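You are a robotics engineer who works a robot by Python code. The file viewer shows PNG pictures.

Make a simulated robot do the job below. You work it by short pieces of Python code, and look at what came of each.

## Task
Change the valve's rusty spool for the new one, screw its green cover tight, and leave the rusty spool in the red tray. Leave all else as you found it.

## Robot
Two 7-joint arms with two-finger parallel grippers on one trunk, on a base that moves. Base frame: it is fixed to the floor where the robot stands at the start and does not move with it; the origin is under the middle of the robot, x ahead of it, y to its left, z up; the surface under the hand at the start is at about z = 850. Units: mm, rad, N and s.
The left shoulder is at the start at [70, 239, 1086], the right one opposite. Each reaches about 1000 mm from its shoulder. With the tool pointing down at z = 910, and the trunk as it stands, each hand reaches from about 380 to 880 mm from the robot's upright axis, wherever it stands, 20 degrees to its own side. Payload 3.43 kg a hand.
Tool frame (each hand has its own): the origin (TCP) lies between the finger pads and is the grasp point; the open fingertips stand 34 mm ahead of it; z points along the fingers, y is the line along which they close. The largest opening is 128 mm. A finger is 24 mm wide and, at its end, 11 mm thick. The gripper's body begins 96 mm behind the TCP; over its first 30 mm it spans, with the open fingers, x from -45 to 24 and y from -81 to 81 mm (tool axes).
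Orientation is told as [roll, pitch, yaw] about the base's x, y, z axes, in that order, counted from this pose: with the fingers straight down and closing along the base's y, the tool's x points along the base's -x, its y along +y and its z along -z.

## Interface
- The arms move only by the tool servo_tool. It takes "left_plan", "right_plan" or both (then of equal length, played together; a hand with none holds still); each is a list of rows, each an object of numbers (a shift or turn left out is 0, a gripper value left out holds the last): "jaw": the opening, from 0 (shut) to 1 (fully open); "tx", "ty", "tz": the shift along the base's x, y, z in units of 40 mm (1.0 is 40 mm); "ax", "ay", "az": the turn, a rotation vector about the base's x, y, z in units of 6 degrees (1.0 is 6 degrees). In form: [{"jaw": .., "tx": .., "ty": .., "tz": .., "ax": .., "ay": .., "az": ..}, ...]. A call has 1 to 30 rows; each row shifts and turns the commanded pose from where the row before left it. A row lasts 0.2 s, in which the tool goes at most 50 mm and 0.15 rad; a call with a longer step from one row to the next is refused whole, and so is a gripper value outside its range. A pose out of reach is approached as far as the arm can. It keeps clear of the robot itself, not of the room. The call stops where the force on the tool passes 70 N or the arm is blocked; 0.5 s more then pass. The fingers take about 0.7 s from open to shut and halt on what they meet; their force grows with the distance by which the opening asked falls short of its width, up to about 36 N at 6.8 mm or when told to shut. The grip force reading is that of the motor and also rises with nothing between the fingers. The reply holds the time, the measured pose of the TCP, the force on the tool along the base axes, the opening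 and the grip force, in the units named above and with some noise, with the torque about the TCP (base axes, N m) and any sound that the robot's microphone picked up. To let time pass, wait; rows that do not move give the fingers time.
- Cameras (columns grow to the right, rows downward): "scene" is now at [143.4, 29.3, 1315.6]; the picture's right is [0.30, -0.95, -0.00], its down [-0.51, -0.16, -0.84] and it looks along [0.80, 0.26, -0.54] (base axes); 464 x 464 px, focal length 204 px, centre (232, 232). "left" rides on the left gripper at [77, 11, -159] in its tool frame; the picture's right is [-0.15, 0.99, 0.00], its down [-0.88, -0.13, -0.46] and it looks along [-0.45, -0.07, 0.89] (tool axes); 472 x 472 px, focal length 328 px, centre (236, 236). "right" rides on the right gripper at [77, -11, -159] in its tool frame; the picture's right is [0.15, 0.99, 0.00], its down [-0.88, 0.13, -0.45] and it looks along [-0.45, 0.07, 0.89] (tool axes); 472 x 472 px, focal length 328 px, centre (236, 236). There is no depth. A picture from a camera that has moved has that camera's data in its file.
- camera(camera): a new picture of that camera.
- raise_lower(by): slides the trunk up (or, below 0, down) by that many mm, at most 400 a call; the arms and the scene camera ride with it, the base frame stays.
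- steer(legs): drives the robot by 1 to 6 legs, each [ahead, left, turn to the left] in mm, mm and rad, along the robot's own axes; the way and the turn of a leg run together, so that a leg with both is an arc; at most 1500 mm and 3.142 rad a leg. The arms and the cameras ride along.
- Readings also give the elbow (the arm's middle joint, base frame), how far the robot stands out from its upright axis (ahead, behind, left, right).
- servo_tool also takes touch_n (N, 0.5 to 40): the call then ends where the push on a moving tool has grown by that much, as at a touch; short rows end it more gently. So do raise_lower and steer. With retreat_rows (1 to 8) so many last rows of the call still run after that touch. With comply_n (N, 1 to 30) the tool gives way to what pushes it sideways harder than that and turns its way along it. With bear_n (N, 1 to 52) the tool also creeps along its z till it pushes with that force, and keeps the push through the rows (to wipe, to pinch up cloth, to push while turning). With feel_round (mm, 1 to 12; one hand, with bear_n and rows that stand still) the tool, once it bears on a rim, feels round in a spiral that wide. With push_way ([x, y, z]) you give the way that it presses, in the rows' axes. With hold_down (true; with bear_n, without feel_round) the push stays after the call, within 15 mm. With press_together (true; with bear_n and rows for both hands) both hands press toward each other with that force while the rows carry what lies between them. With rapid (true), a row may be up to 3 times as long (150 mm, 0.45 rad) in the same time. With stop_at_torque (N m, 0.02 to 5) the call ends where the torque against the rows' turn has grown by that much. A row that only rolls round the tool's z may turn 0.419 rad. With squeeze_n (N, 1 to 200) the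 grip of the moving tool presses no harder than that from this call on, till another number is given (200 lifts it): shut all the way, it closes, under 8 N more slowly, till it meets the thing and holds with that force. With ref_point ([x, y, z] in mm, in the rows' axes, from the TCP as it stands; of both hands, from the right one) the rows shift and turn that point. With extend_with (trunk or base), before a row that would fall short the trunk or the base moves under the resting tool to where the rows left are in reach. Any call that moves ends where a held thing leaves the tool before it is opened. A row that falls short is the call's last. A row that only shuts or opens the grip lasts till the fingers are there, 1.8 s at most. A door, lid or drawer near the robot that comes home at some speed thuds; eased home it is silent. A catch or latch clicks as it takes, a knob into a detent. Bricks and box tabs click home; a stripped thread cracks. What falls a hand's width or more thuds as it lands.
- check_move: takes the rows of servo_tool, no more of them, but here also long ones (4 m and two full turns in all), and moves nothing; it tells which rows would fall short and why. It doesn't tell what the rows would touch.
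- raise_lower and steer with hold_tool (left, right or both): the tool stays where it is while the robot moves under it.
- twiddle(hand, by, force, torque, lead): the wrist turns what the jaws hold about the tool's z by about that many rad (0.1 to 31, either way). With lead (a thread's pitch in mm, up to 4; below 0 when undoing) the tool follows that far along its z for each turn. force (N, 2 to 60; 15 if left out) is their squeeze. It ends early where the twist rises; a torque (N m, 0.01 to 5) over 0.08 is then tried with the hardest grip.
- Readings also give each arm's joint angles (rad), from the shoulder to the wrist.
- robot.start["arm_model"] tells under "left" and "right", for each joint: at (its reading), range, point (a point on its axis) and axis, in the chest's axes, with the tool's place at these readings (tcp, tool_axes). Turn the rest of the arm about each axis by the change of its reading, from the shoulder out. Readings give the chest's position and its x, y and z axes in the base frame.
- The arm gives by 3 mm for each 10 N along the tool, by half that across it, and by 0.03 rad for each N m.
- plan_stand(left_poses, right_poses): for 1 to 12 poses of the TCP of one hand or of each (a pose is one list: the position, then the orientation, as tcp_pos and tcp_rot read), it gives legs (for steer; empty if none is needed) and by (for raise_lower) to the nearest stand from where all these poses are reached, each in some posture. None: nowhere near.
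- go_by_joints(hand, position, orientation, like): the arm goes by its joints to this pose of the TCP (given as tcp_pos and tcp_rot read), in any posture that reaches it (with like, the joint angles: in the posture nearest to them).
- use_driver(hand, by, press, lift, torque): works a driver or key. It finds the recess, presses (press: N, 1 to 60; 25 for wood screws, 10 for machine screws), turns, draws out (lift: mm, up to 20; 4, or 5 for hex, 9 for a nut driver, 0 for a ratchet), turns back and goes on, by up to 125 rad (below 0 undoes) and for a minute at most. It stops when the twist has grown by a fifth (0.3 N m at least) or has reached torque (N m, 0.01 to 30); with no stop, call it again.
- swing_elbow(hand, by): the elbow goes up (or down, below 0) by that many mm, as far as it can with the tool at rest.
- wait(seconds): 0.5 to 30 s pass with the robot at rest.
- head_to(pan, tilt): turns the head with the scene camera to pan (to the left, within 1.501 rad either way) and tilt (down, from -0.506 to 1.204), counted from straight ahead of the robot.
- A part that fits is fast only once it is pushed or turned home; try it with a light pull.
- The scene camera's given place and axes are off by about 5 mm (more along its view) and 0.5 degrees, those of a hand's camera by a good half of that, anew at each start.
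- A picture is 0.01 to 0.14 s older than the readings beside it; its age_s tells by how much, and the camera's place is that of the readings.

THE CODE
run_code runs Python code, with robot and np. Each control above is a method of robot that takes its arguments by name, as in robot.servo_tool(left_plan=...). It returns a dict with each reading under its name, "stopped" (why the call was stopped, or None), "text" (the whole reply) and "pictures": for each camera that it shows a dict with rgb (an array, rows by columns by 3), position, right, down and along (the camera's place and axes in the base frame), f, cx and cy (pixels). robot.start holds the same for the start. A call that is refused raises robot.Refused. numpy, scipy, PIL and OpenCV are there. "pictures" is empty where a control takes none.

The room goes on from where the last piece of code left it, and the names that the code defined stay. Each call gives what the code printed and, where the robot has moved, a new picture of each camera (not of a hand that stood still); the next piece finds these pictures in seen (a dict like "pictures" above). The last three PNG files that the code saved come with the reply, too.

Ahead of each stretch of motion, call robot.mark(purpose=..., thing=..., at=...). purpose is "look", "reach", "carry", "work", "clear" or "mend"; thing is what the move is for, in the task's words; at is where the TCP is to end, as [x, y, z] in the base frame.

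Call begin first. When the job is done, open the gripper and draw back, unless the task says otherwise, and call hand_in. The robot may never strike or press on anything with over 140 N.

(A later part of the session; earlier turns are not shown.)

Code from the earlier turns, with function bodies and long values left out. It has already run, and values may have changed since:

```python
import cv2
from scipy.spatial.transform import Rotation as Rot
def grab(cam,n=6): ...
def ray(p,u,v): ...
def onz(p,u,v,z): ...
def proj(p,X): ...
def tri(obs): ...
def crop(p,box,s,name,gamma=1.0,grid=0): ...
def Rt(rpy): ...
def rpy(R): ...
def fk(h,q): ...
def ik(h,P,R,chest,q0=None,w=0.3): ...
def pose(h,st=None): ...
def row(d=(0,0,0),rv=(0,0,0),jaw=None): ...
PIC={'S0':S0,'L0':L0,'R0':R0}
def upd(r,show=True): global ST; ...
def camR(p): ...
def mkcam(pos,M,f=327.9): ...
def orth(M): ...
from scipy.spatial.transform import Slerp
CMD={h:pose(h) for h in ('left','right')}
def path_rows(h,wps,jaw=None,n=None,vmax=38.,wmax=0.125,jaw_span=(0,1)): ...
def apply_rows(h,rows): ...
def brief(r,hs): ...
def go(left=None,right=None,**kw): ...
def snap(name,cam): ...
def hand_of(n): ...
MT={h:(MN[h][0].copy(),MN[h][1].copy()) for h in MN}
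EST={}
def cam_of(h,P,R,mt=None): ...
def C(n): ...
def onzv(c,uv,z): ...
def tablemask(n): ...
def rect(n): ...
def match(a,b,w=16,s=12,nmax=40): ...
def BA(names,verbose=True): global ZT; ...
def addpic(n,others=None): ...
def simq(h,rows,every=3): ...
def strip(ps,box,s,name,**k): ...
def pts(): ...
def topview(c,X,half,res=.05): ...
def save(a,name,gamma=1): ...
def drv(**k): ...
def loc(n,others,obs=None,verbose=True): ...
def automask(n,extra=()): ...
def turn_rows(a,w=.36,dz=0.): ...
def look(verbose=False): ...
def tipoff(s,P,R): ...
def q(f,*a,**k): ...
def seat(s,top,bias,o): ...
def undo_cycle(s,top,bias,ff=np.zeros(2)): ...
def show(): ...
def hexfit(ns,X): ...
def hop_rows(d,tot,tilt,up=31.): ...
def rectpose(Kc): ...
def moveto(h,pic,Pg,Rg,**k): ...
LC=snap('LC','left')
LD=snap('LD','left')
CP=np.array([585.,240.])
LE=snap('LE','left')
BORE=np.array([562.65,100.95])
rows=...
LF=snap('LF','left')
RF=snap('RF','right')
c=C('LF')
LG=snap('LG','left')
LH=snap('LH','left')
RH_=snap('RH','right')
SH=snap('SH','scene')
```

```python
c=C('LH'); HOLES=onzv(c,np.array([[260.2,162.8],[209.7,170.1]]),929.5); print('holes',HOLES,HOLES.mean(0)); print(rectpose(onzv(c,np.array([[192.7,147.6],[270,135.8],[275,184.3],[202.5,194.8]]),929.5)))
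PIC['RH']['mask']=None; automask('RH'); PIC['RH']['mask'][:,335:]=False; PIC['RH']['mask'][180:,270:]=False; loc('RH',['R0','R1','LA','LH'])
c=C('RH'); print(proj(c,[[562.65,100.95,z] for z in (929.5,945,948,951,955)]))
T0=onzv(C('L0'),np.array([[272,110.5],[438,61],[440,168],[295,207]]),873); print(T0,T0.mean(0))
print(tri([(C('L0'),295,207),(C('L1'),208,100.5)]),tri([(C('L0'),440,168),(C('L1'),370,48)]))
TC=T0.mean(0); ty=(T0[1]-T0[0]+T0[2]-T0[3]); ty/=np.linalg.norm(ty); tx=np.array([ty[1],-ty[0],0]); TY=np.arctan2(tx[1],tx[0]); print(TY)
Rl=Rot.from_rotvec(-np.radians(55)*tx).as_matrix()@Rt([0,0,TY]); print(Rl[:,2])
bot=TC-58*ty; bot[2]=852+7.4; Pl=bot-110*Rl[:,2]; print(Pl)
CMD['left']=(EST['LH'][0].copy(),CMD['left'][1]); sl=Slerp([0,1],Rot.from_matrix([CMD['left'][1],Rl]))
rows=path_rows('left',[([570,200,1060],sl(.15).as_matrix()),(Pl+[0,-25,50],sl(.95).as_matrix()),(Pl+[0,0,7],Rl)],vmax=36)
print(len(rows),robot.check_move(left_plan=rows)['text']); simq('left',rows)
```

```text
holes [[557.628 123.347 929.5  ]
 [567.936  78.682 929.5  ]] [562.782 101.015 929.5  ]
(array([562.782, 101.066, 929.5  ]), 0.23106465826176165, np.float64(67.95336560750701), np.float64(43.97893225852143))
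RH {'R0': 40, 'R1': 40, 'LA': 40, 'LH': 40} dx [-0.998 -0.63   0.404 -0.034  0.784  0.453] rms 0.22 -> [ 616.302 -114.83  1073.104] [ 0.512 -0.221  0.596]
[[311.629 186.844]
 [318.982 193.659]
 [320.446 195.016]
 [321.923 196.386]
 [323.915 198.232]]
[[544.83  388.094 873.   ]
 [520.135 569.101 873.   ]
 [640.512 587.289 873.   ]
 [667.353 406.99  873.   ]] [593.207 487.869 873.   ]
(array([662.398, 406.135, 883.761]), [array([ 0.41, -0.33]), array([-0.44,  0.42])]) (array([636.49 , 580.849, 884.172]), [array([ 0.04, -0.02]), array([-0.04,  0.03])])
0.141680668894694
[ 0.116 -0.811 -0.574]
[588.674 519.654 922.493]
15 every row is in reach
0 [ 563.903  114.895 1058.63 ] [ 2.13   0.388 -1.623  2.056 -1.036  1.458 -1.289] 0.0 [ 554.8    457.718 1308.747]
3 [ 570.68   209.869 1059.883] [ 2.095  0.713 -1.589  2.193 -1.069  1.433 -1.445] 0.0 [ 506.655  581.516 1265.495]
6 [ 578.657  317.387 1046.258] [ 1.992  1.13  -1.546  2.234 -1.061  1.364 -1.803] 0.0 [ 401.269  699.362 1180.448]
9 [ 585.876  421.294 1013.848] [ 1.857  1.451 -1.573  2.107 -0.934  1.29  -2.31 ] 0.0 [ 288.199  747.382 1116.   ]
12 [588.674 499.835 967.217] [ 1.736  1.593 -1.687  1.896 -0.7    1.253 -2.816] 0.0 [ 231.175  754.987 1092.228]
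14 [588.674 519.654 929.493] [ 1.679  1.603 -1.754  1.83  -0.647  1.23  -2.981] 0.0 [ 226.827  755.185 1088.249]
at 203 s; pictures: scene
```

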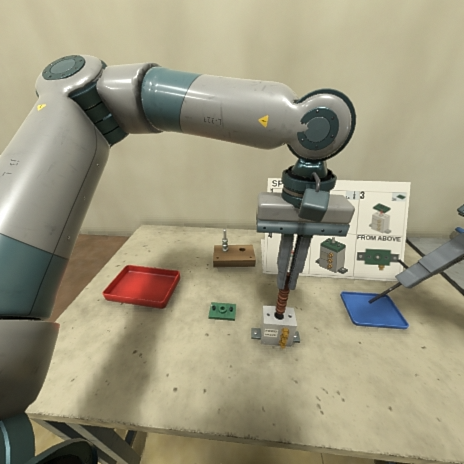

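```python
BORE=np.array([562.75,101.0]); VYB=.228
TC=onzv(C('L0'),np.array([[272,110.5],[438,61],[440,168],[295,207]]),881).mean(0)
bot=TC-60*ty; bot[2]=852+7.4; Pl=bot-110.3*Rl[:,2]
rows=path_rows('left',[([570,200,1060],sl(.15).as_matrix()),(Pl+[0,-22,55],sl(.95).as_matrix()),(Pl+[0,0,7],Rl)],vmax=36)
robot.mark(purpose='carry',thing='rusty spool',at=Pl.tolist())
r=go(left=rows)
if not r['stopped']:
    r=go(left=[row([0,0,-1.5])]*7,touch_n=2)
LI=snap('LI','left');SI=snap('SI','scene')
crop(SI,(60,200,220,320),7,'a.png',grid=10)
```

```text
t 206.9 stopped: None
left pos [585.8, 516.1, 929.8] rot [-0.954, -0.007, 0.149] | cmd [587.002 515.26  929.665] [-0.96   0.     0.142]
   F [-0.2, 1.1, -0.8] T [0.03, 0.05, -0.02] gap 8.6 grip 35.8 q [1.606, 1.62, -1.663, 1.869, -0.66, 1.211, -2.958]
   >> left joints allow a turn about the tool's z of: [0.0, -5.934]
t 208.6 stopped: stopped in row 6 (left hand): the force on the tool changed by as much as was asked; the commanded pose now lies on the row's line, as far along as the tool got
left pos [587.5, 516.9, 924.4] rot [-0.958, -0.007, 0.146] | cmd [587.5 516.9 924.4] [-0.958 -0.007  0.146]
   F [0.7, -0.4, 0.8] T [-0.08, 0.0, 0.03] gap 8.6 grip 35.9 q [1.595, 1.62, -1.669, 1.869, -0.654, 1.201, -2.971]
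   >> left joints allow a turn about the tool's z of: [0.0, -5.934]
   >> stopped in row 6 (left hand): the force on the tool changed by as much as was asked; the commanded pose now lies on the row's line, as far along as the tool got
at 209 s; pictures: scene, left, a.png
```

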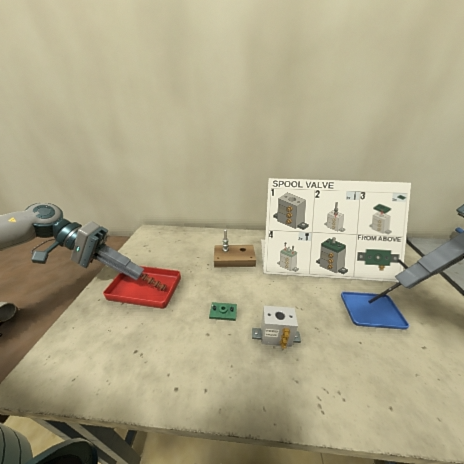

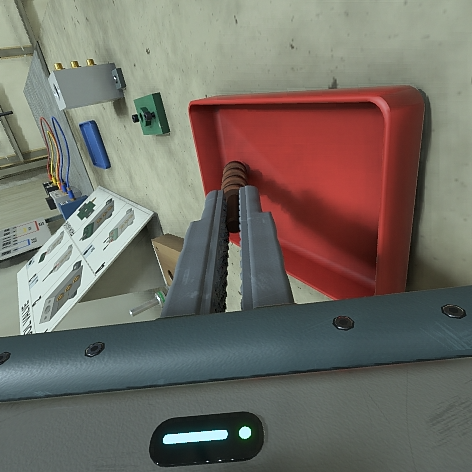

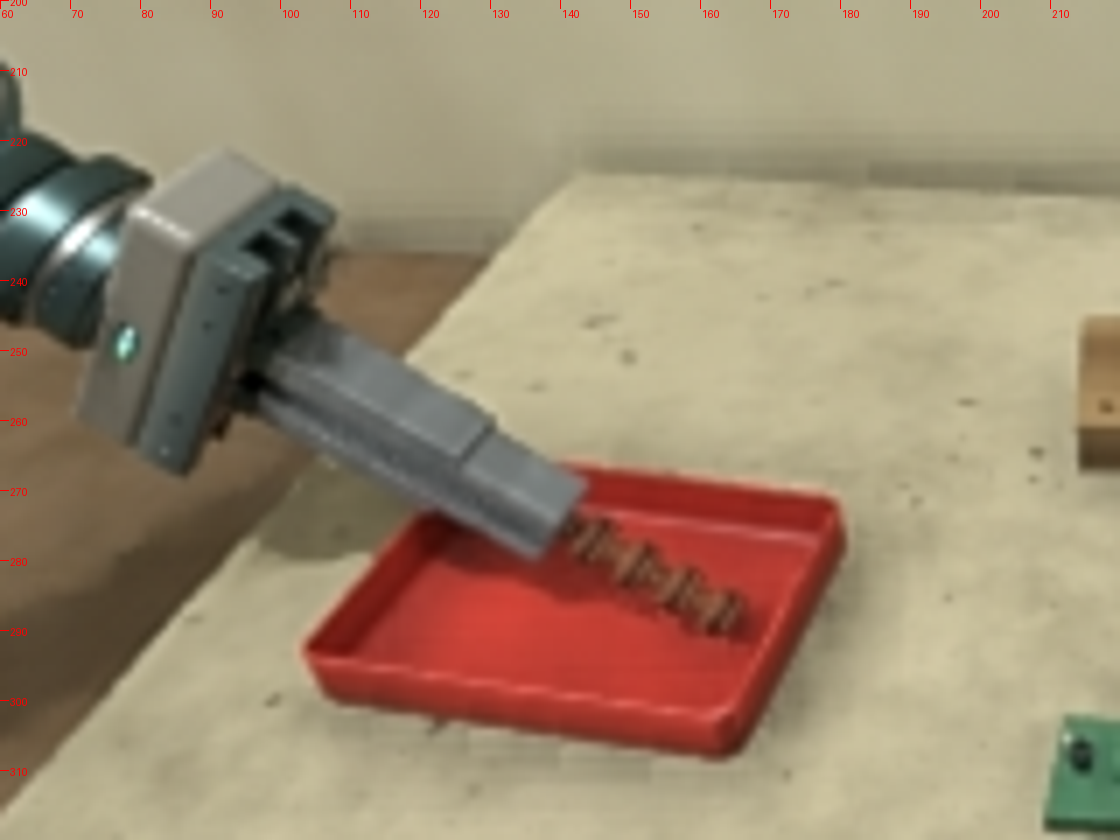

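```python
robot.mark(purpose='clear',thing='rusty spool',at=(CMD['left'][0]-30*Rl[:,2]).tolist())
r=go(left=[row(jaw=j) for j in (12,20,30,42,54,66,76,82)]+[row(-Rl[:,2]*s) for s in (6,9,9,6)])
LJ=snap('LJ','left');SJ=snap('SJ','scene')
crop(SJ,(60,200,220,320),7,'a.png',grid=10)
```

```text
t 211.9 stopped: None
left pos [584.1, 540.3, 941.5] rot [-0.963, -0.001, 0.143] | cmd [584.03  541.228 941.607] [-0.958 -0.007  0.146]
   F [-0.1, -0.2, 0.0] T [0.0, -0.01, -0.02] gap 81.8 grip 0.1 q [1.606, 1.63, -1.634, 1.806, -0.637, 1.292, -2.979]
   >> left joints allow a turn about the tool's z of: [0.0, -5.934]
at 212 s; pictures: scene, left, a.png
```

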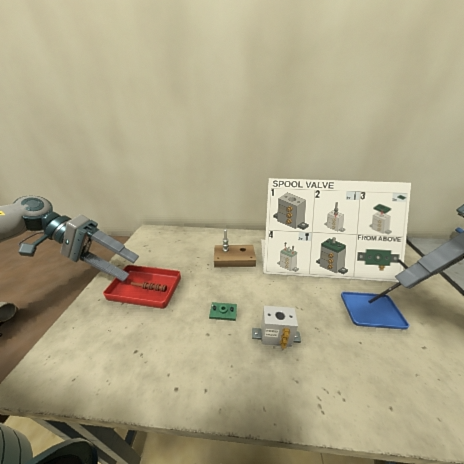

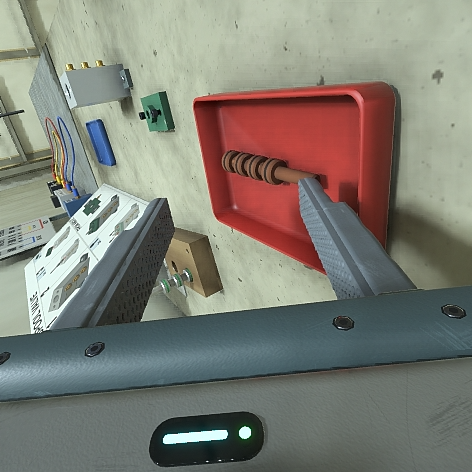

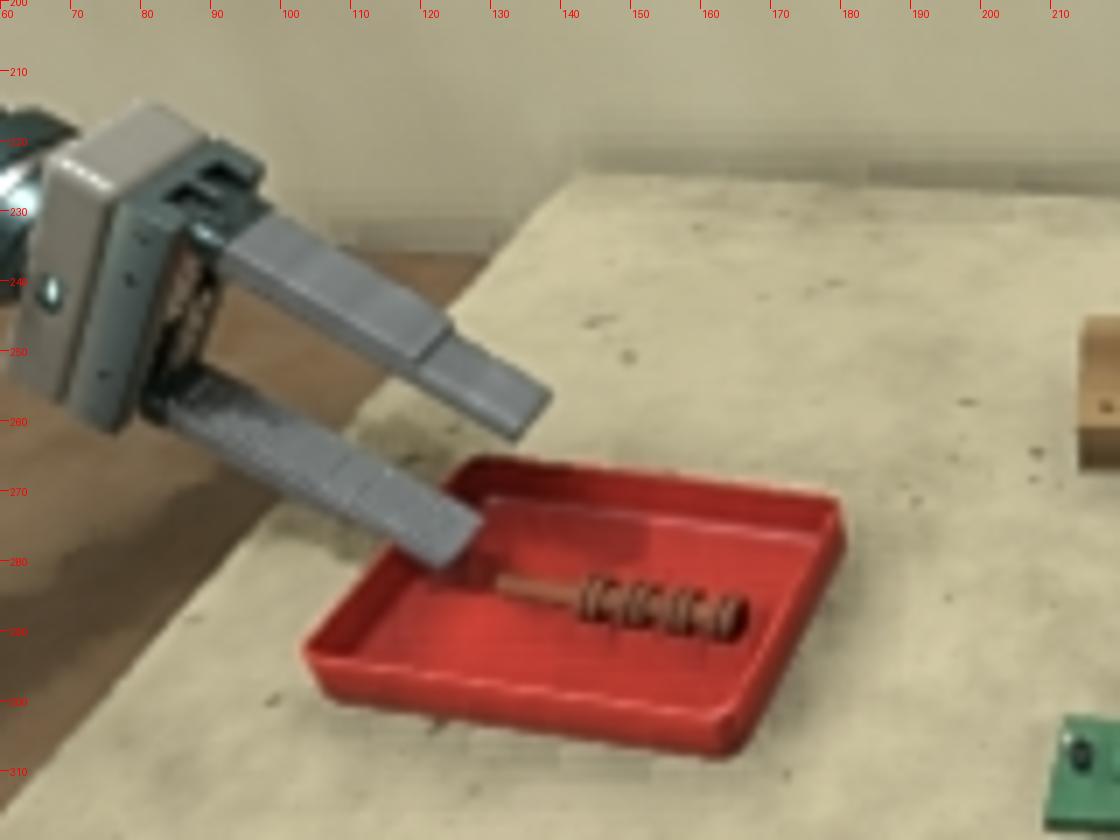

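```python
NS=tri([(C('L5'),160.5,264.8),(C('L1'),139,256.7)])[0]; print(NS)
Pa,Ra=CMD['left']; RV=Rt([0,0,VYB]); sl=Slerp([0,1],Rot.from_matrix([Ra,RV]))
rows=path_rows('left',[(Pa+[3,-3,35],sl(.06).as_matrix()),([745,372,1018],sl(.8).as_matrix()),([NS[0],NS[1],1015],RV)],jaw=32,jaw_span=(.15,.9),vmax=38)
ck=robot.check_move(left_plan=rows+[row([0,0,-48]),row([0,0,60])])['text'];print(len(rows),ck)
if ck.startswith('every'):
    robot.mark(purpose='reach',thing='new spool',at=[NS[0],NS[1],967])
    r=go(left=rows)
    BLK=[[x,y,z] for x,y in [(735,328),(782,183),(860,205),(815,355)] for z in (850,880)]
    LK=snap('LK','left');automask('LK',extra=[BLK]);loc('LK',['L0','L1','L5','L6','L2'])
    crop(LK,(190,130,280,220),11,'a.png',grid=5)
```

```text
[802.942 310.039 962.33 ]
12 every row is in reach
t 214.9 stopped: None
left pos [802.1, 307.3, 1016.5] rot [0.002, 0.005, 0.231] | cmd [ 802.942  310.039 1015.   ] [0.    0.    0.228]
   F [-0.2, 0.1, 0.2] T [0.02, -0.01, 0.0] gap 31.8 grip 0.1 q [1.887, 0.604, -1.646, 1.478, -1.319, 1.7, -2.03]
   >> left joints allow a turn about the tool's z of: [0.873, -5.236]
LK {'L0': 40, 'L1': 40, 'L5': 40, 'L6': 16, 'L2': 25} dx [ 0.155  0.258 -0.705 -0.089  0.527  0.167] rms 0.46 -> [ 802.255  307.558 1015.795] [0.002 0.007 0.232]
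at 215 s; pictures: scene, left, a.png
```

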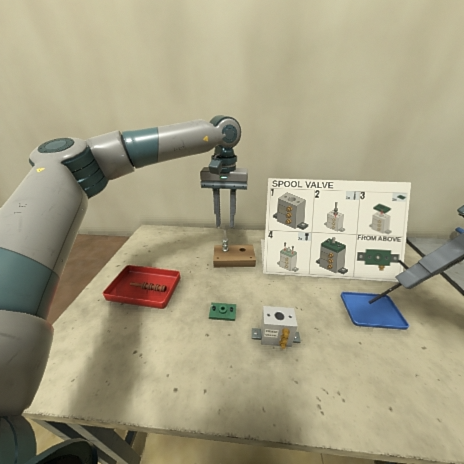

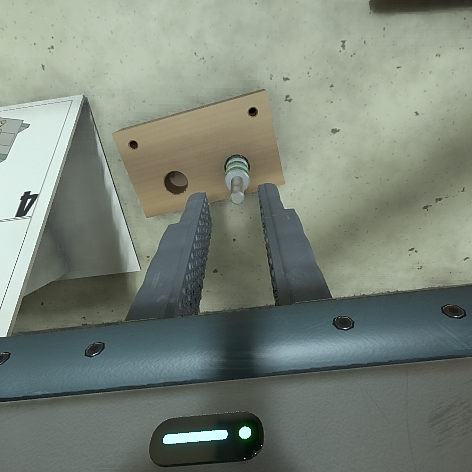

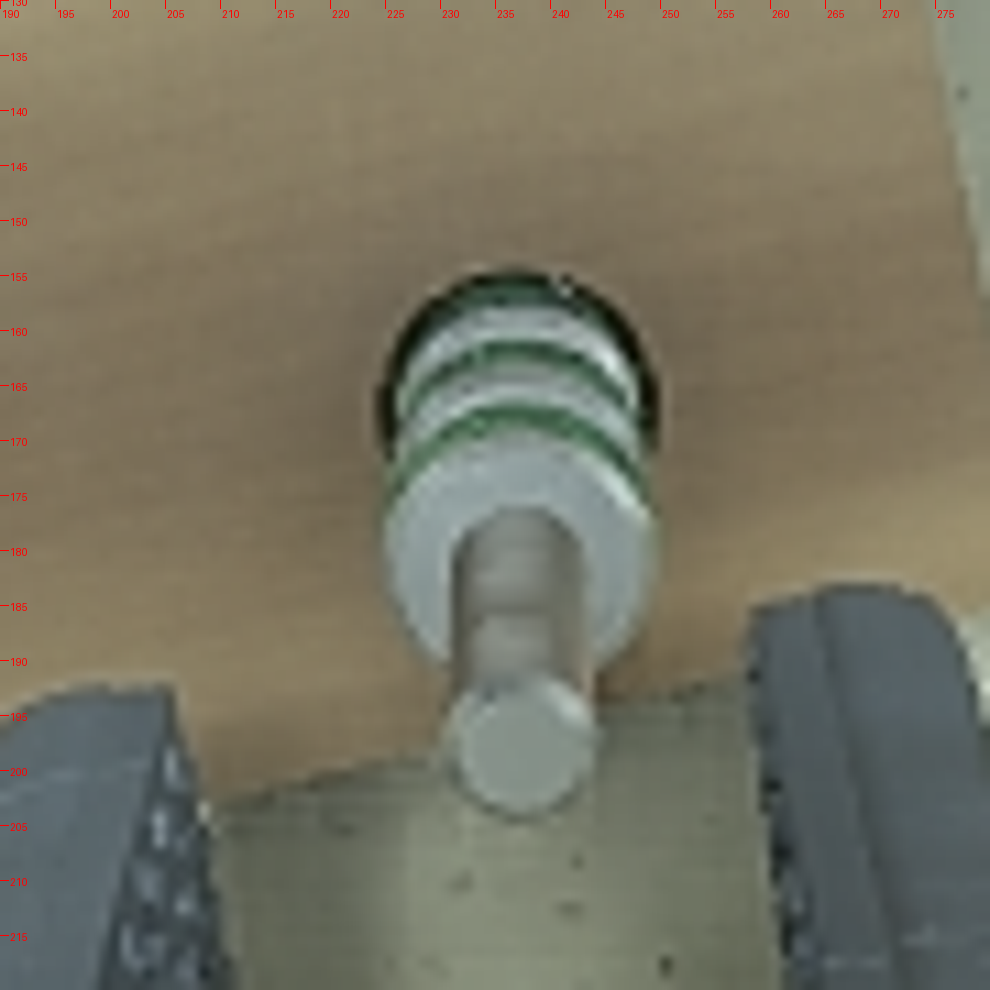

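```python
NS,res=tri([(C('L5'),160.5,264.8),(C('L1'),139,256.7),(C('LK'),237.3,197.8)]); print(NS,res)
c=C('LK'); a=onzv(c,np.array([[237.3,197.8]]),NS[2])[0]; print(a,onzv(c,np.array([[237.3,181.3]]),NS[2]-36),onzv(c,np.array([[237,166.8]]),876))
r=go(left=moveto('left','LK',[a[0],a[1],NS[2]+4.5],RV,jaw=22,n=5))
LL=snap('LL','left');automask('LL',extra=[BLK]);loc('LL',['LK','L0','L1','L5'])
print('stem top in tool',onzv(mkcam(*MT['left']),np.array([[234.6,224]]),5.8))
strip([LF,LL],(200,160,270,245),9,'a.png',grid=5)
```

```text
[803.341 309.664 961.717] [array([-0.14,  0.27]), array([-0.04, -0.  ]), array([ 0.08, -0.36])]
[803.607 309.634 961.717] [[802.813 309.644 925.717]] [[804.201 309.599 876.   ]]
t 216.4 stopped: None
left pos [805.8, 310.2, 965.2] rot [-0.005, -0.002, 0.23] | cmd [804.294 312.116 965.422] [-0.002 -0.007  0.224]
   F [0.5, -0.7, 0.0] T [0.03, 0.0, 0.0] gap 23.9 grip 0.2 q [1.817, 0.628, -1.66, 1.527, -1.377, 1.628, -2.014]
   >> left joints allow a turn about the tool's z of: [0.873, -5.236]
LL {'LK': 40, 'L0': 40, 'L1': 40, 'L5': 29} dx [-1.483 -0.635  0.567 -0.254  0.118  0.187] rms 0.48 -> [804.317 309.565 965.767] [-0.006 -0.001  0.231]
stem top in tool [[0.301 0.355 5.8  ]]
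at 216 s; pictures: scene, left, a.png
```

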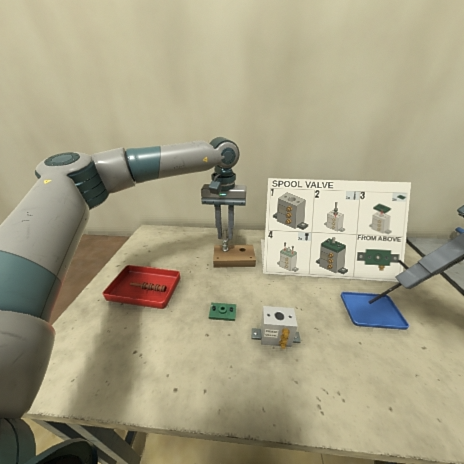

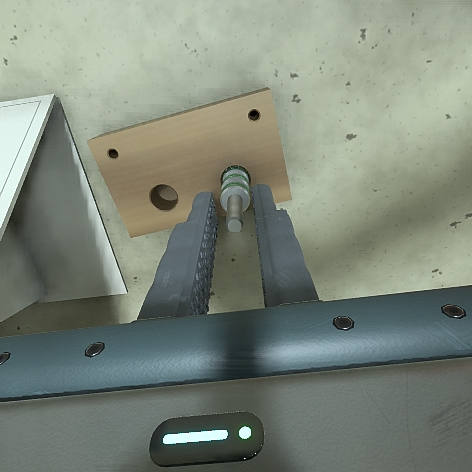

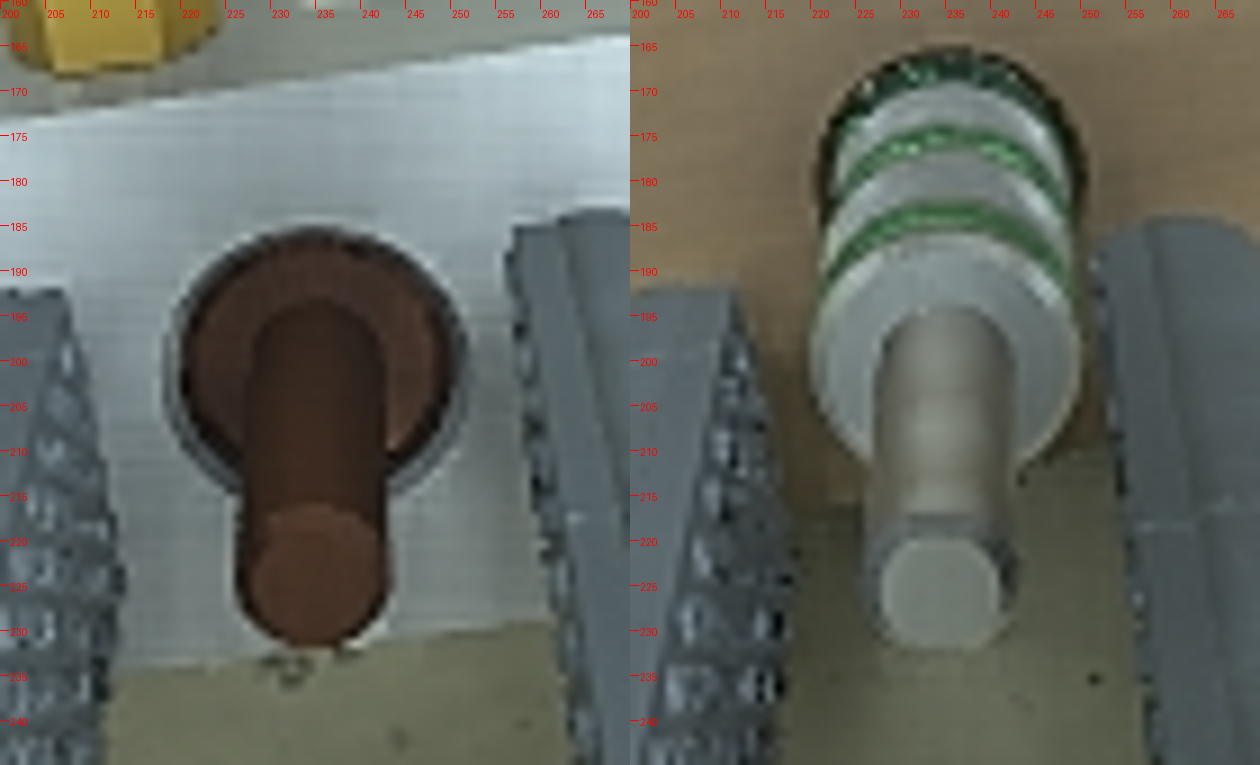

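```python
r=q(go,left=[row(jaw=0),row()],squeeze_n=200)
CMD['left']=(EST['LL'][0].copy(),Rt([-.004,-.001,.23])); Pa=CMD['left'][0]
robot.mark(purpose='carry',thing='new spool',at=[BORE[0],BORE[1],969])
r=q(go,left=[row([0,0,z]) for z in (3,5,5,5,5,5)],touch_n=6)
if not r['stopped']:
    rows=path_rows('left',[(Pa+[-12,-8,70],None),([700,225,1068],RV),([590,124,1068],RV),([BORE[0],BORE[1],1047],RV)],vmax=34)
    r=go(left=rows)
    LM=snap('LM','left');RM=snap('RM','right');automask('LM');loc('LM',['LA','LH','R11','L0'])
    strip([LH,LM],(200,135,270,220),9,'a.png',grid=5); strip([RH_,RM],(280,160,380,250),7,'b.png',grid=10)
```

```text
t 217.1 [805.6, 310.5, 965.3] [-0.003, 0.0, 0.23] F [0.3, -0.2, -0.3] T [0.01, -0.02, 0.03] gap 8.6 []
  t 218.8 [804.1, 308.7, 993.9] [-0.003, 0.0, 0.23] F [-0.2, -0.2, -1.0] T [0.02, 0.0, -0.01] gap 8.6 []
t 222.7 stopped: None
left pos [563.2, 102.6, 1047.5] rot [0.005, 0.002, 0.221] | cmd [ 562.75  101.   1047.  ] [0.    0.    0.228]
   F [-0.3, 0.7, -1.0] T [0.02, -0.01, -0.03] gap 8.6 grip 36.1 q [2.053, 0.34, -1.539, 2.047, -1.079, 1.536, -1.213]
   >> left joints allow a turn about the tool's z of: [1.92, -5.236]
LM {'LA': 40, 'LH': 40, 'R11': 40, 'L0': 40} dx [-0.271 -0.342  0.085 -0.295  0.174  0.548] rms 0.17 -> [ 562.929  102.258 1047.585] [0.004 0.003 0.223]
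at 223 s; pictures: scene, left, a.png, b.png
```

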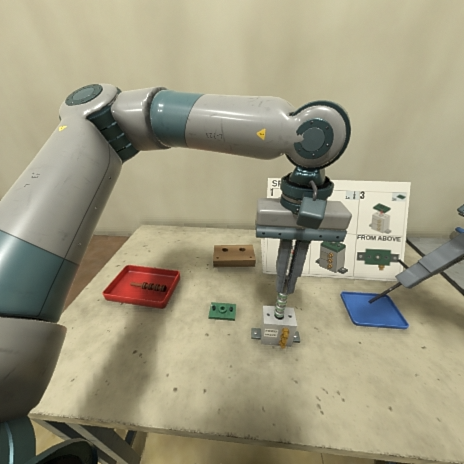

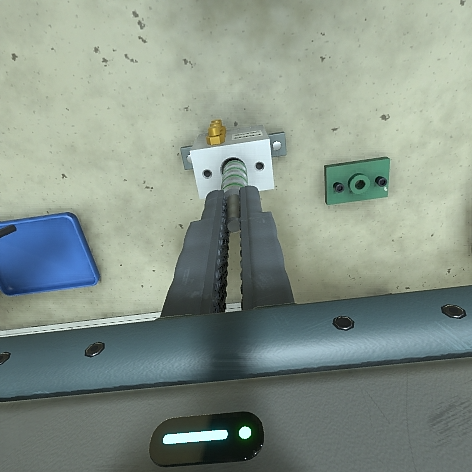

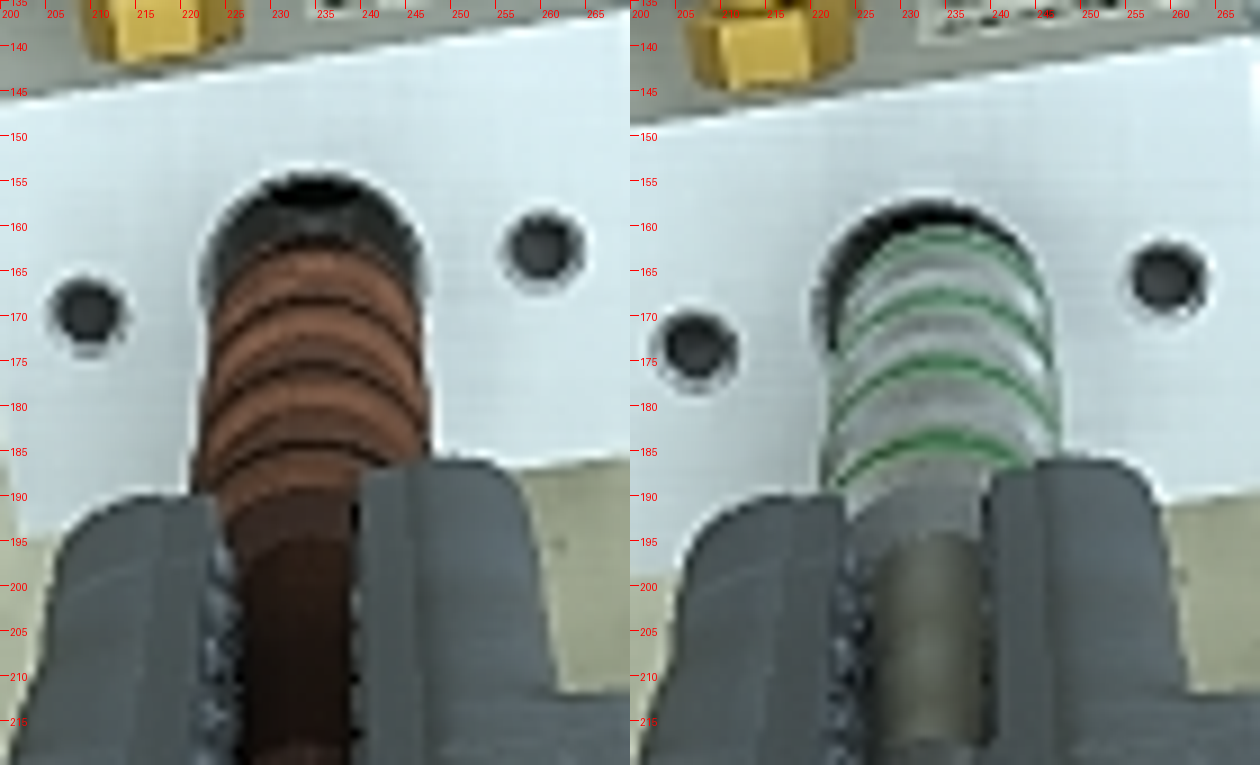

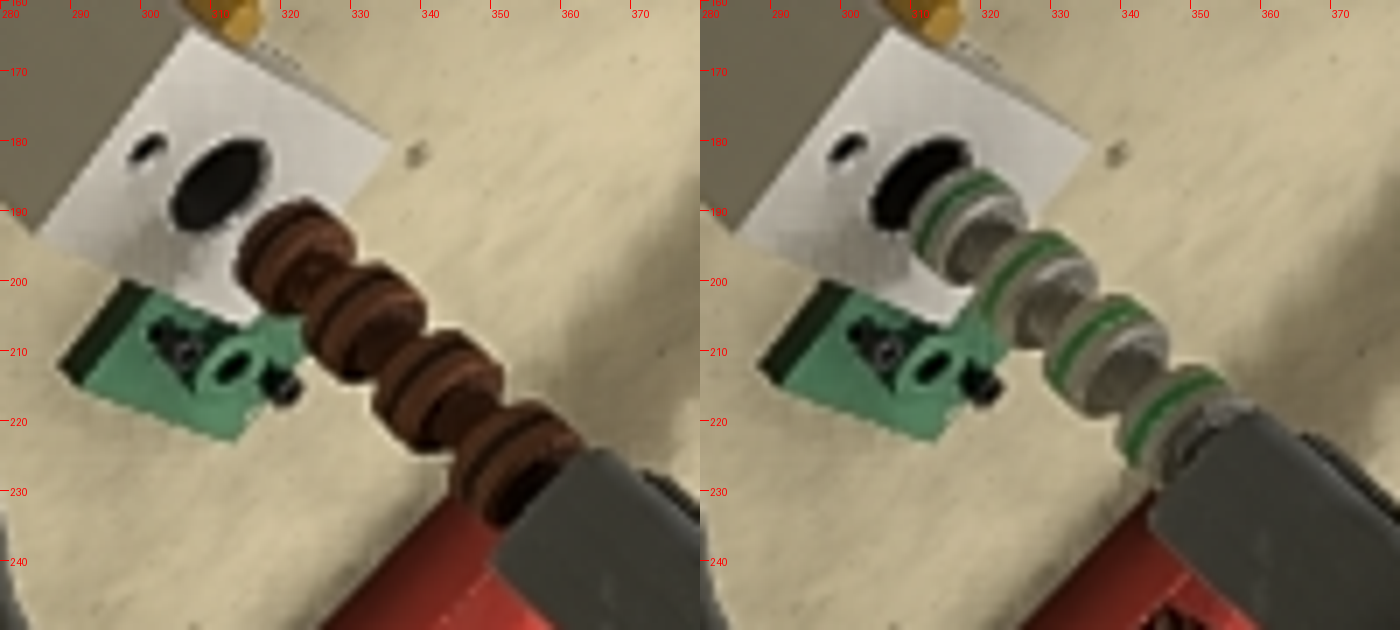

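```python
cl=mkcam(*MT['left']); e=onzv(cl,np.array([[234.5,159.9],[223.2,171.5],[246,171.5]]),106.3); rad=(np.linalg.norm(e[1]-e[2]))/2; ctr=e[0]-rad*np.array([.989,.146,0]); print(e,rad,ctr)
Pg=np.r_[BORE,0]-RV@np.array([ctr[0],ctr[1],0]); Pg[2]=1043; print(Pg)
Pg[:2]=(Pg[:2]+[563.9,101.25])/2
rows=moveto('left','LM',Pg,RV,n=2)+[row([0,0,-z]) for z in (1.5,1.5,1.5,1.5,2,2,3,3,4,4,4,4,4,4,4,4,4,4,4,4,3,2.5,2,1.5,1.5,1.5,1.5)]
r=go(left=rows,touch_n=6)
LN=snap('LN','left');RN=snap('RN','right');automask('LN');loc('LN',['LA','LH','LF','L0'])
strip([LG,LN],(190,150,280,245),7,'a.png',grid=5); strip([RF,RN],(270,150,370,240),7,'b.png',grid=10)
```

```text
[[ 11.629   1.307 106.3  ]
 [  3.354  -9.458 106.3  ]
 [  0.628   9.398 106.3  ]] 9.526071824110826 [  2.207  -0.084 106.3  ]
[ 564.881  101.581 1043.   ]
t 229.3 stopped: stopped in row 29 (left hand): the force on the tool changed by as much as was asked; the commanded pose now lies on the row's line, as far along as the tool got
left pos [564.0, 100.9, 969.4] rot [0.002, 0.0, 0.229] | cmd [564.  100.9 969.4] [0.002 0.    0.229]
   F [-2.2, -0.7, 0.0] T [-0.04, 0.12, 0.01] gap 8.6 grip 36.1 q [1.957, 0.332, -1.642, 2.136, -1.236, 1.428, -1.141]
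   >> left joints allow a turn about the tool's z of: [1.92, -5.061]
   >> stopped in row 29 (left hand): the force on the tool changed by as much as was asked; the commanded pose now lies on the row's line, as far along as the tool got
LN {'LA': 40, 'LH': 40, 'LF': 40, 'L0': 40} dx [-0.399  0.335 -0.68  -0.482 -0.318  0.624] rms 0.22 -> [563.601 101.235 968.72 ] [ 0.    -0.001  0.231]
at 229 s; pictures: scene, left, a.png, b.png
```

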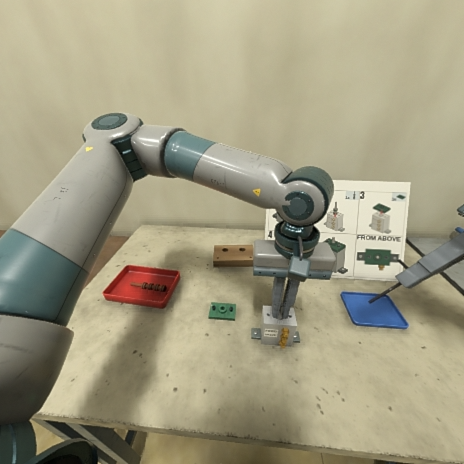

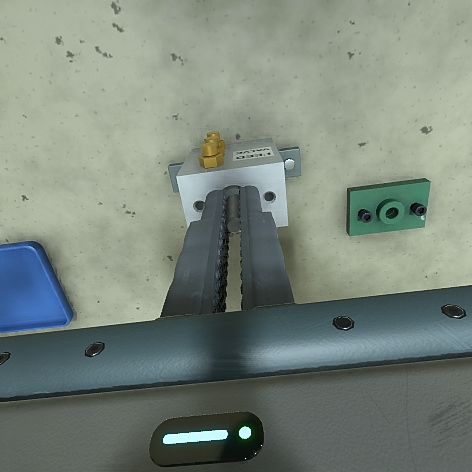

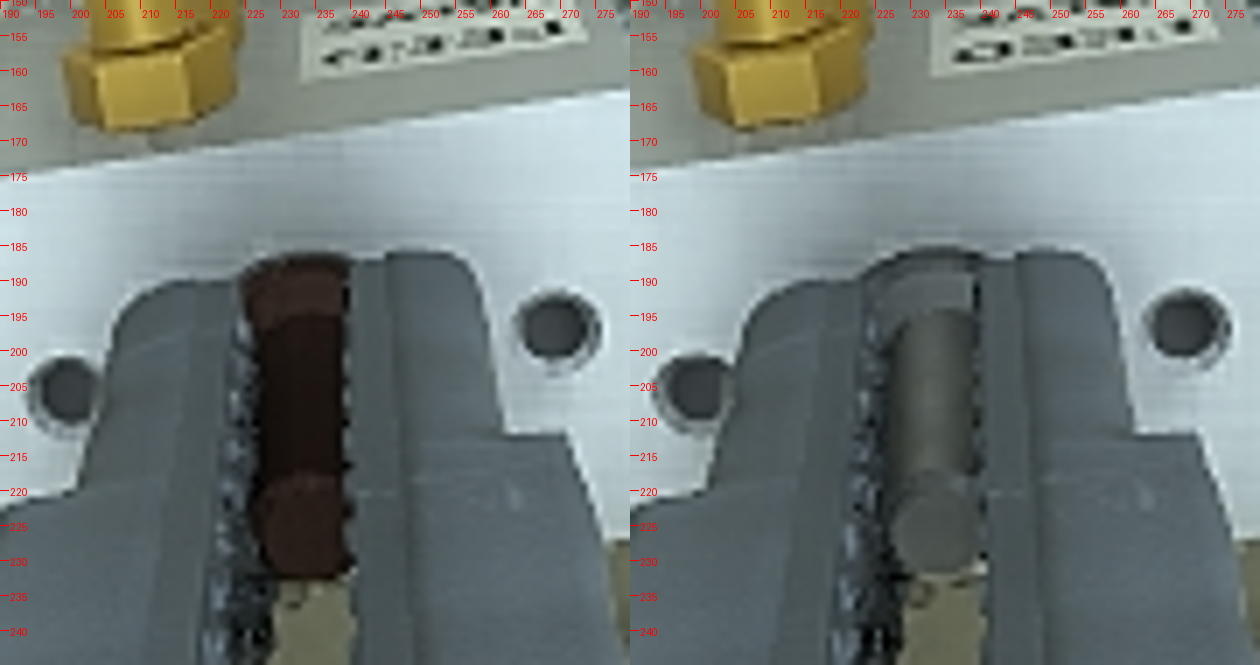

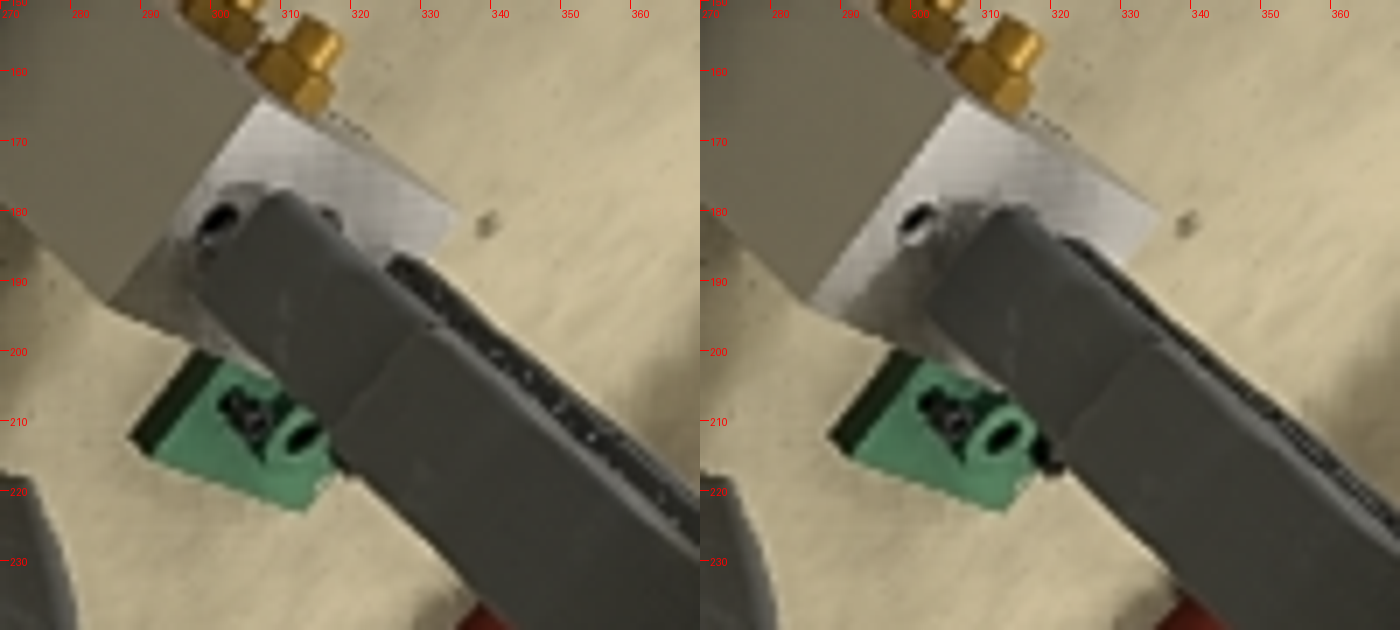

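```python
def greenquad(n,z,guess):
    """pose of the cover's top face from its far edges and top/side boundaries"""
    c=C(n); X,yw=guess; im=topview(c,[X[0],X[1],z],50,.1); return im
save(greenquad('LN',859.6,(EST['LE'][0],.223)),'a.png')
robot.mark(purpose='clear',thing='new spool',at=[563.6,101.2,1008])
CMD['left']=(EST['LN'][0].copy(),Rt([0,0,.23]))
r=q(go,left=[row([-.5,0,0],jaw=24),row(),row([0,0,10]),row([0,0,17]),row([0,0,13])])
LO=snap('LO','left');RO=snap('RO','right');automask('LO');loc('LO',['LA','LH','LF','L0'])
crop(LO,(180,140,290,220),9,'b.png',grid=5)
robot.mark(purpose='reach',thing='green cover',at=[585,240.4,885.6])
Rc=Rt([0,0,.223])
rows=path_rows('left',[([568,135,1014],Rc),([583,225,975],Rc),([585,240.4,915],Rc),([585,240.4,886],Rc)],jaw=84,jaw_span=(.2,.75),vmax=34)
r=go(left=rows)
LP=snap('LP','left'); strip([LE,LP],(150,150,315,260),4,'c.png',grid=10)
```

```text
t 231.0 [563.6, 99.3, 1009.2] [0.002, 0.002, 0.229] F [-0.1, 0.5, -1.0] T [0.0, -0.01, -0.04] gap 23.6 []
LO {'LA': 40, 'LH': 40, 'LF': 40, 'L0': 40} dx [-0.345  1.048  0.206 -0.067 -0.577  0.535] rms 0.19 -> [ 563.255  100.348 1009.406] [0.001 0.    0.231]
t 233.5 stopped: None
left pos [584.9, 239.5, 886.4] rot [-0.001, -0.003, 0.218] | cmd [585.  240.4 886. ] [0.    0.    0.223]
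   F [0.6, -1.0, -0.3] T [0.02, -0.02, 0.0] gap 83.3 grip 0.0 q [1.798, 0.689, -1.738, 2.297, -1.461, 1.436, -1.335]
   >> left joints allow a turn about the tool's z of: [1.571, -4.363]
at 233 s; pictures: scene, left, a.png, b.png, c.png
```

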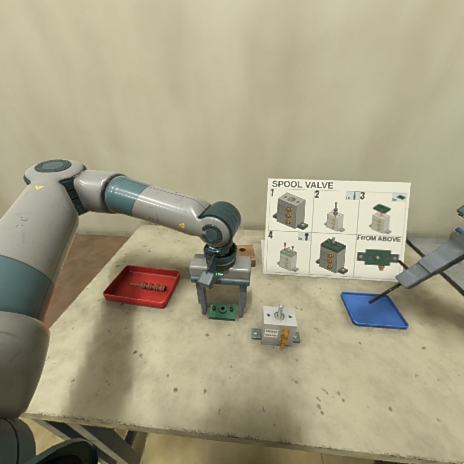

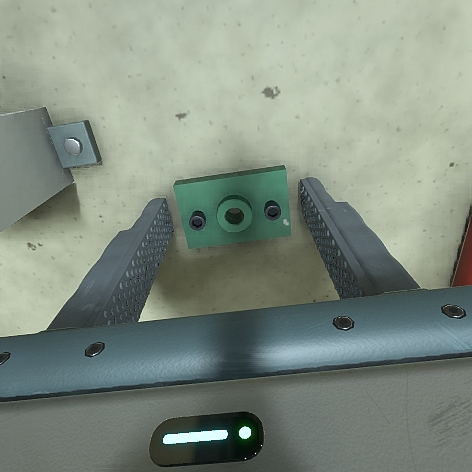

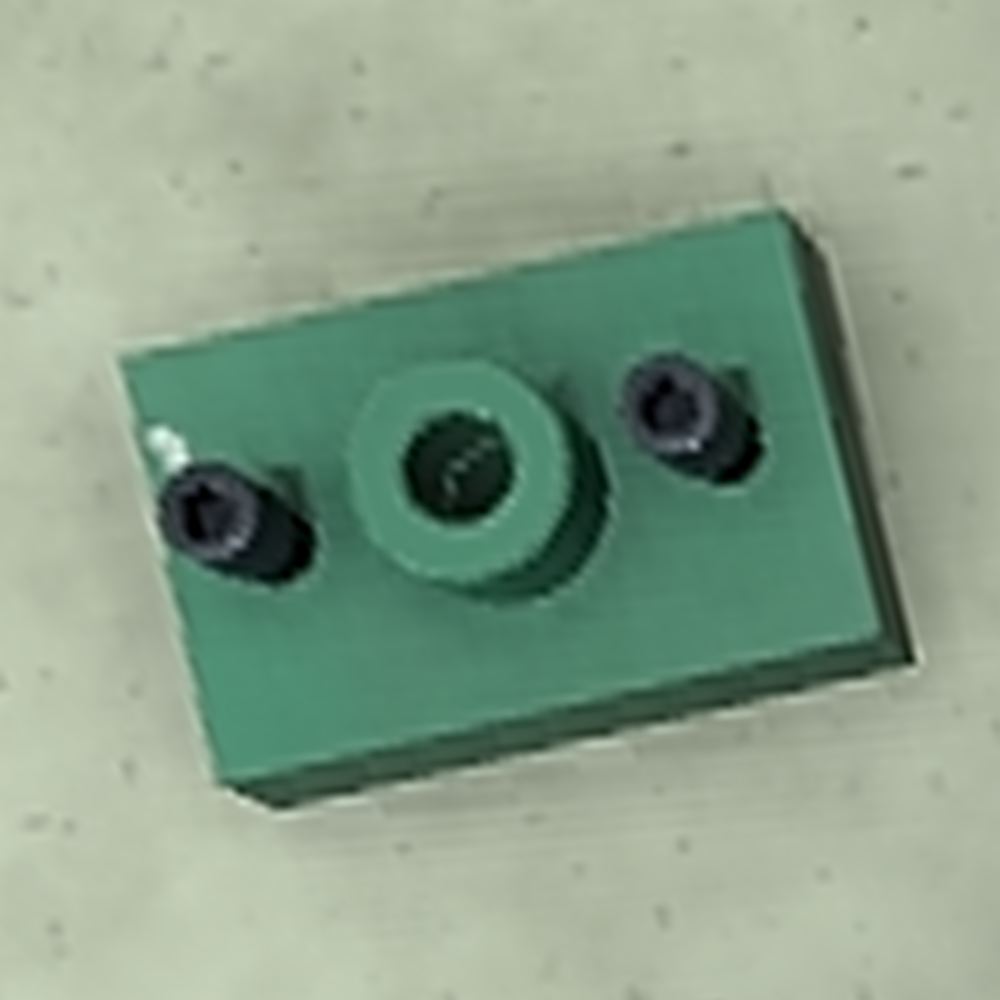

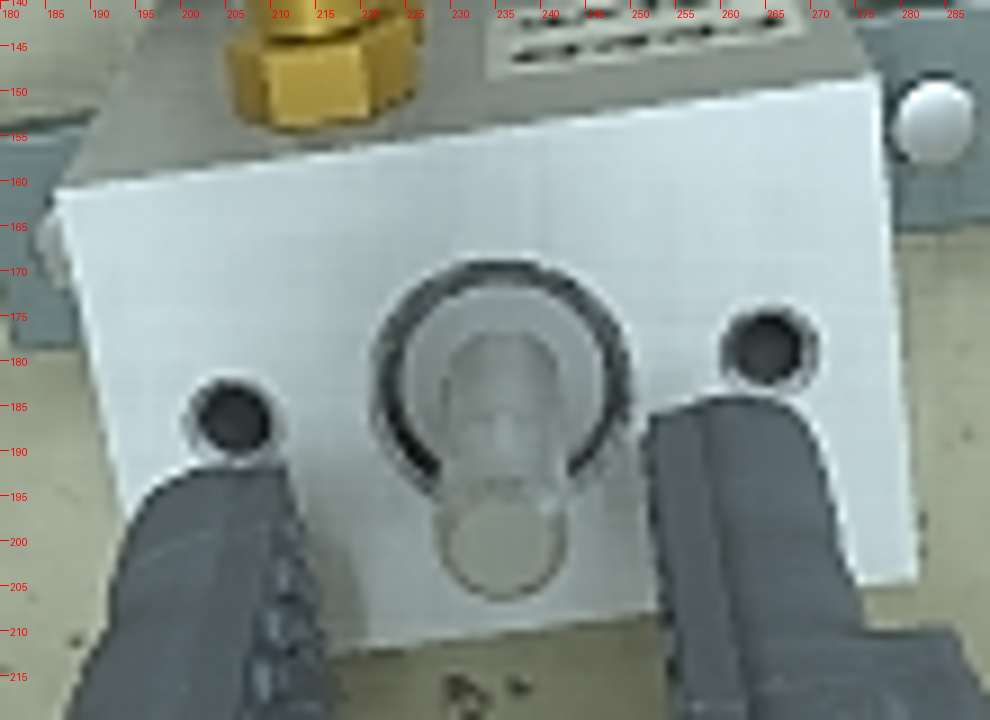

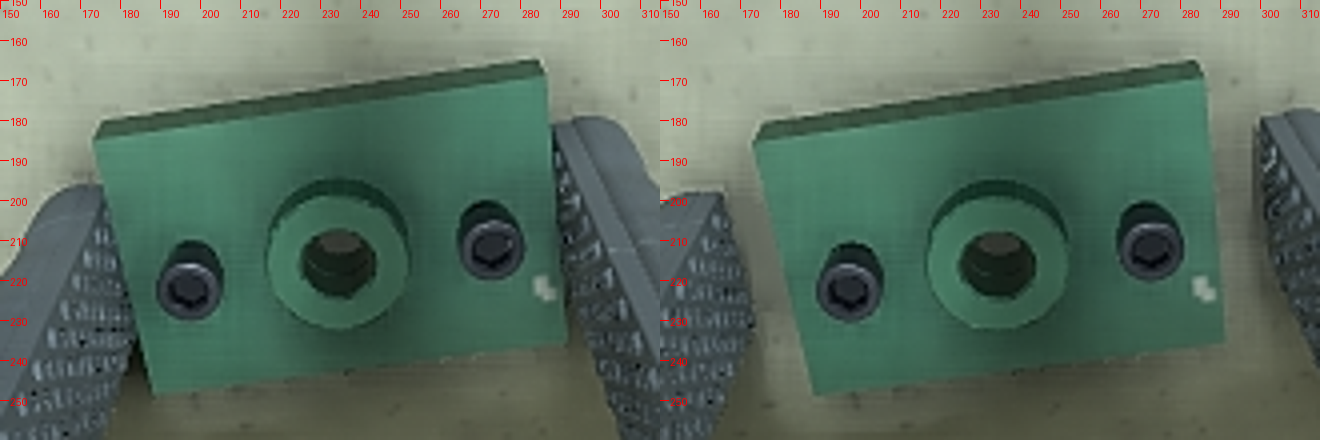

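```python
c=C('LO'); STEM=onzv(c,np.array([[235.8,199.9]]),963.8)[0]; H2=onzv(c,np.array([[265.4,179],[206,187.2]]),929.5); print(STEM,H2,H2.mean(0),np.arctan2(*(H2[0]-H2[1])[[0,1]]*[-1,1]))
r=q(go,left=[row([0,0,-.3],jaw=72),row(jaw=0),row()],squeeze_n=20)
robot.mark(purpose='carry',thing='green cover',at=[562.7,101,965.5])
RV=Rt([0,0,.229])
rows=path_rows('left',[([585,240,905],None),([581,215,990],None),([568,135,1017],RV),([562.9,101.4,1008],RV)],vmax=28)
r=go(left=rows)
LQ=snap('LQ','left');automask('LQ');loc('LQ',['LA','LD','LO','L0'])
strip([LD,LQ],(160,130,305,260),5,'b.png',grid=10)
def shift(a,b,box,mode=cv2.MOTION_EUCLIDEAN):
    x0,y0,x1,y1=box; A_,B_=[np.log(p['rgb'][y0:y1,x0:x1].mean(2)+5).astype(np.float32) for p in (a,b)]
    cc,W=cv2.findTransformECC(A_,B_,np.eye(2,3,dtype=np.float32),mode,(3,200,1e-6),None,3); m=np.array([(x1-x0)/2,(y1-y0)/2])
    return round(cc,3),W[:,:2]@m+W[:,2]-m,round(float(W[1,0]),4)
print('cover in hand vs before',shift(LD,LQ,(212,190,257,236),cv2.MOTION_TRANSLATION))
```

```text
[563.42  101.293 963.8  ] [[557.549 123.352 929.5  ]
 [567.989  78.579 929.5  ]] [562.769 100.966 929.5  ] 0.229093108068604
  t 235.1 [585.3, 239.5, 886.1] [-0.001, 0.0, 0.217] F [-0.5, -0.4, -1.0] T [0.01, 0.02, 0.01] gap 67.8 []
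t 237.9 stopped: None
left pos [563.6, 101.5, 1008.8] rot [-0.002, 0.0, 0.226] | cmd [ 562.9  101.4 1008. ] [0.    0.    0.229]
   F [-0.3, -0.4, -1.3] T [-0.01, 0.0, -0.01] gap 67.8 grip 17.5 q [2.007, 0.339, -1.588, 2.101, -1.155, 1.475, -1.173]
   >> left joints allow a turn about the tool's z of: [1.92, -5.236]
LQ {'LA': 40, 'LD': 40, 'LO': 40, 'L0': 40} dx [-0.913 -0.038 -0.73  -0.16   0.077  0.891] rms 0.17 -> [ 562.687  101.462 1008.07 ] [-0.002  0.     0.229]
cover in hand vs before (0.815, array([-0.019, -0.241]), 0.0)
at 238 s; pictures: scene, left, b.png
```

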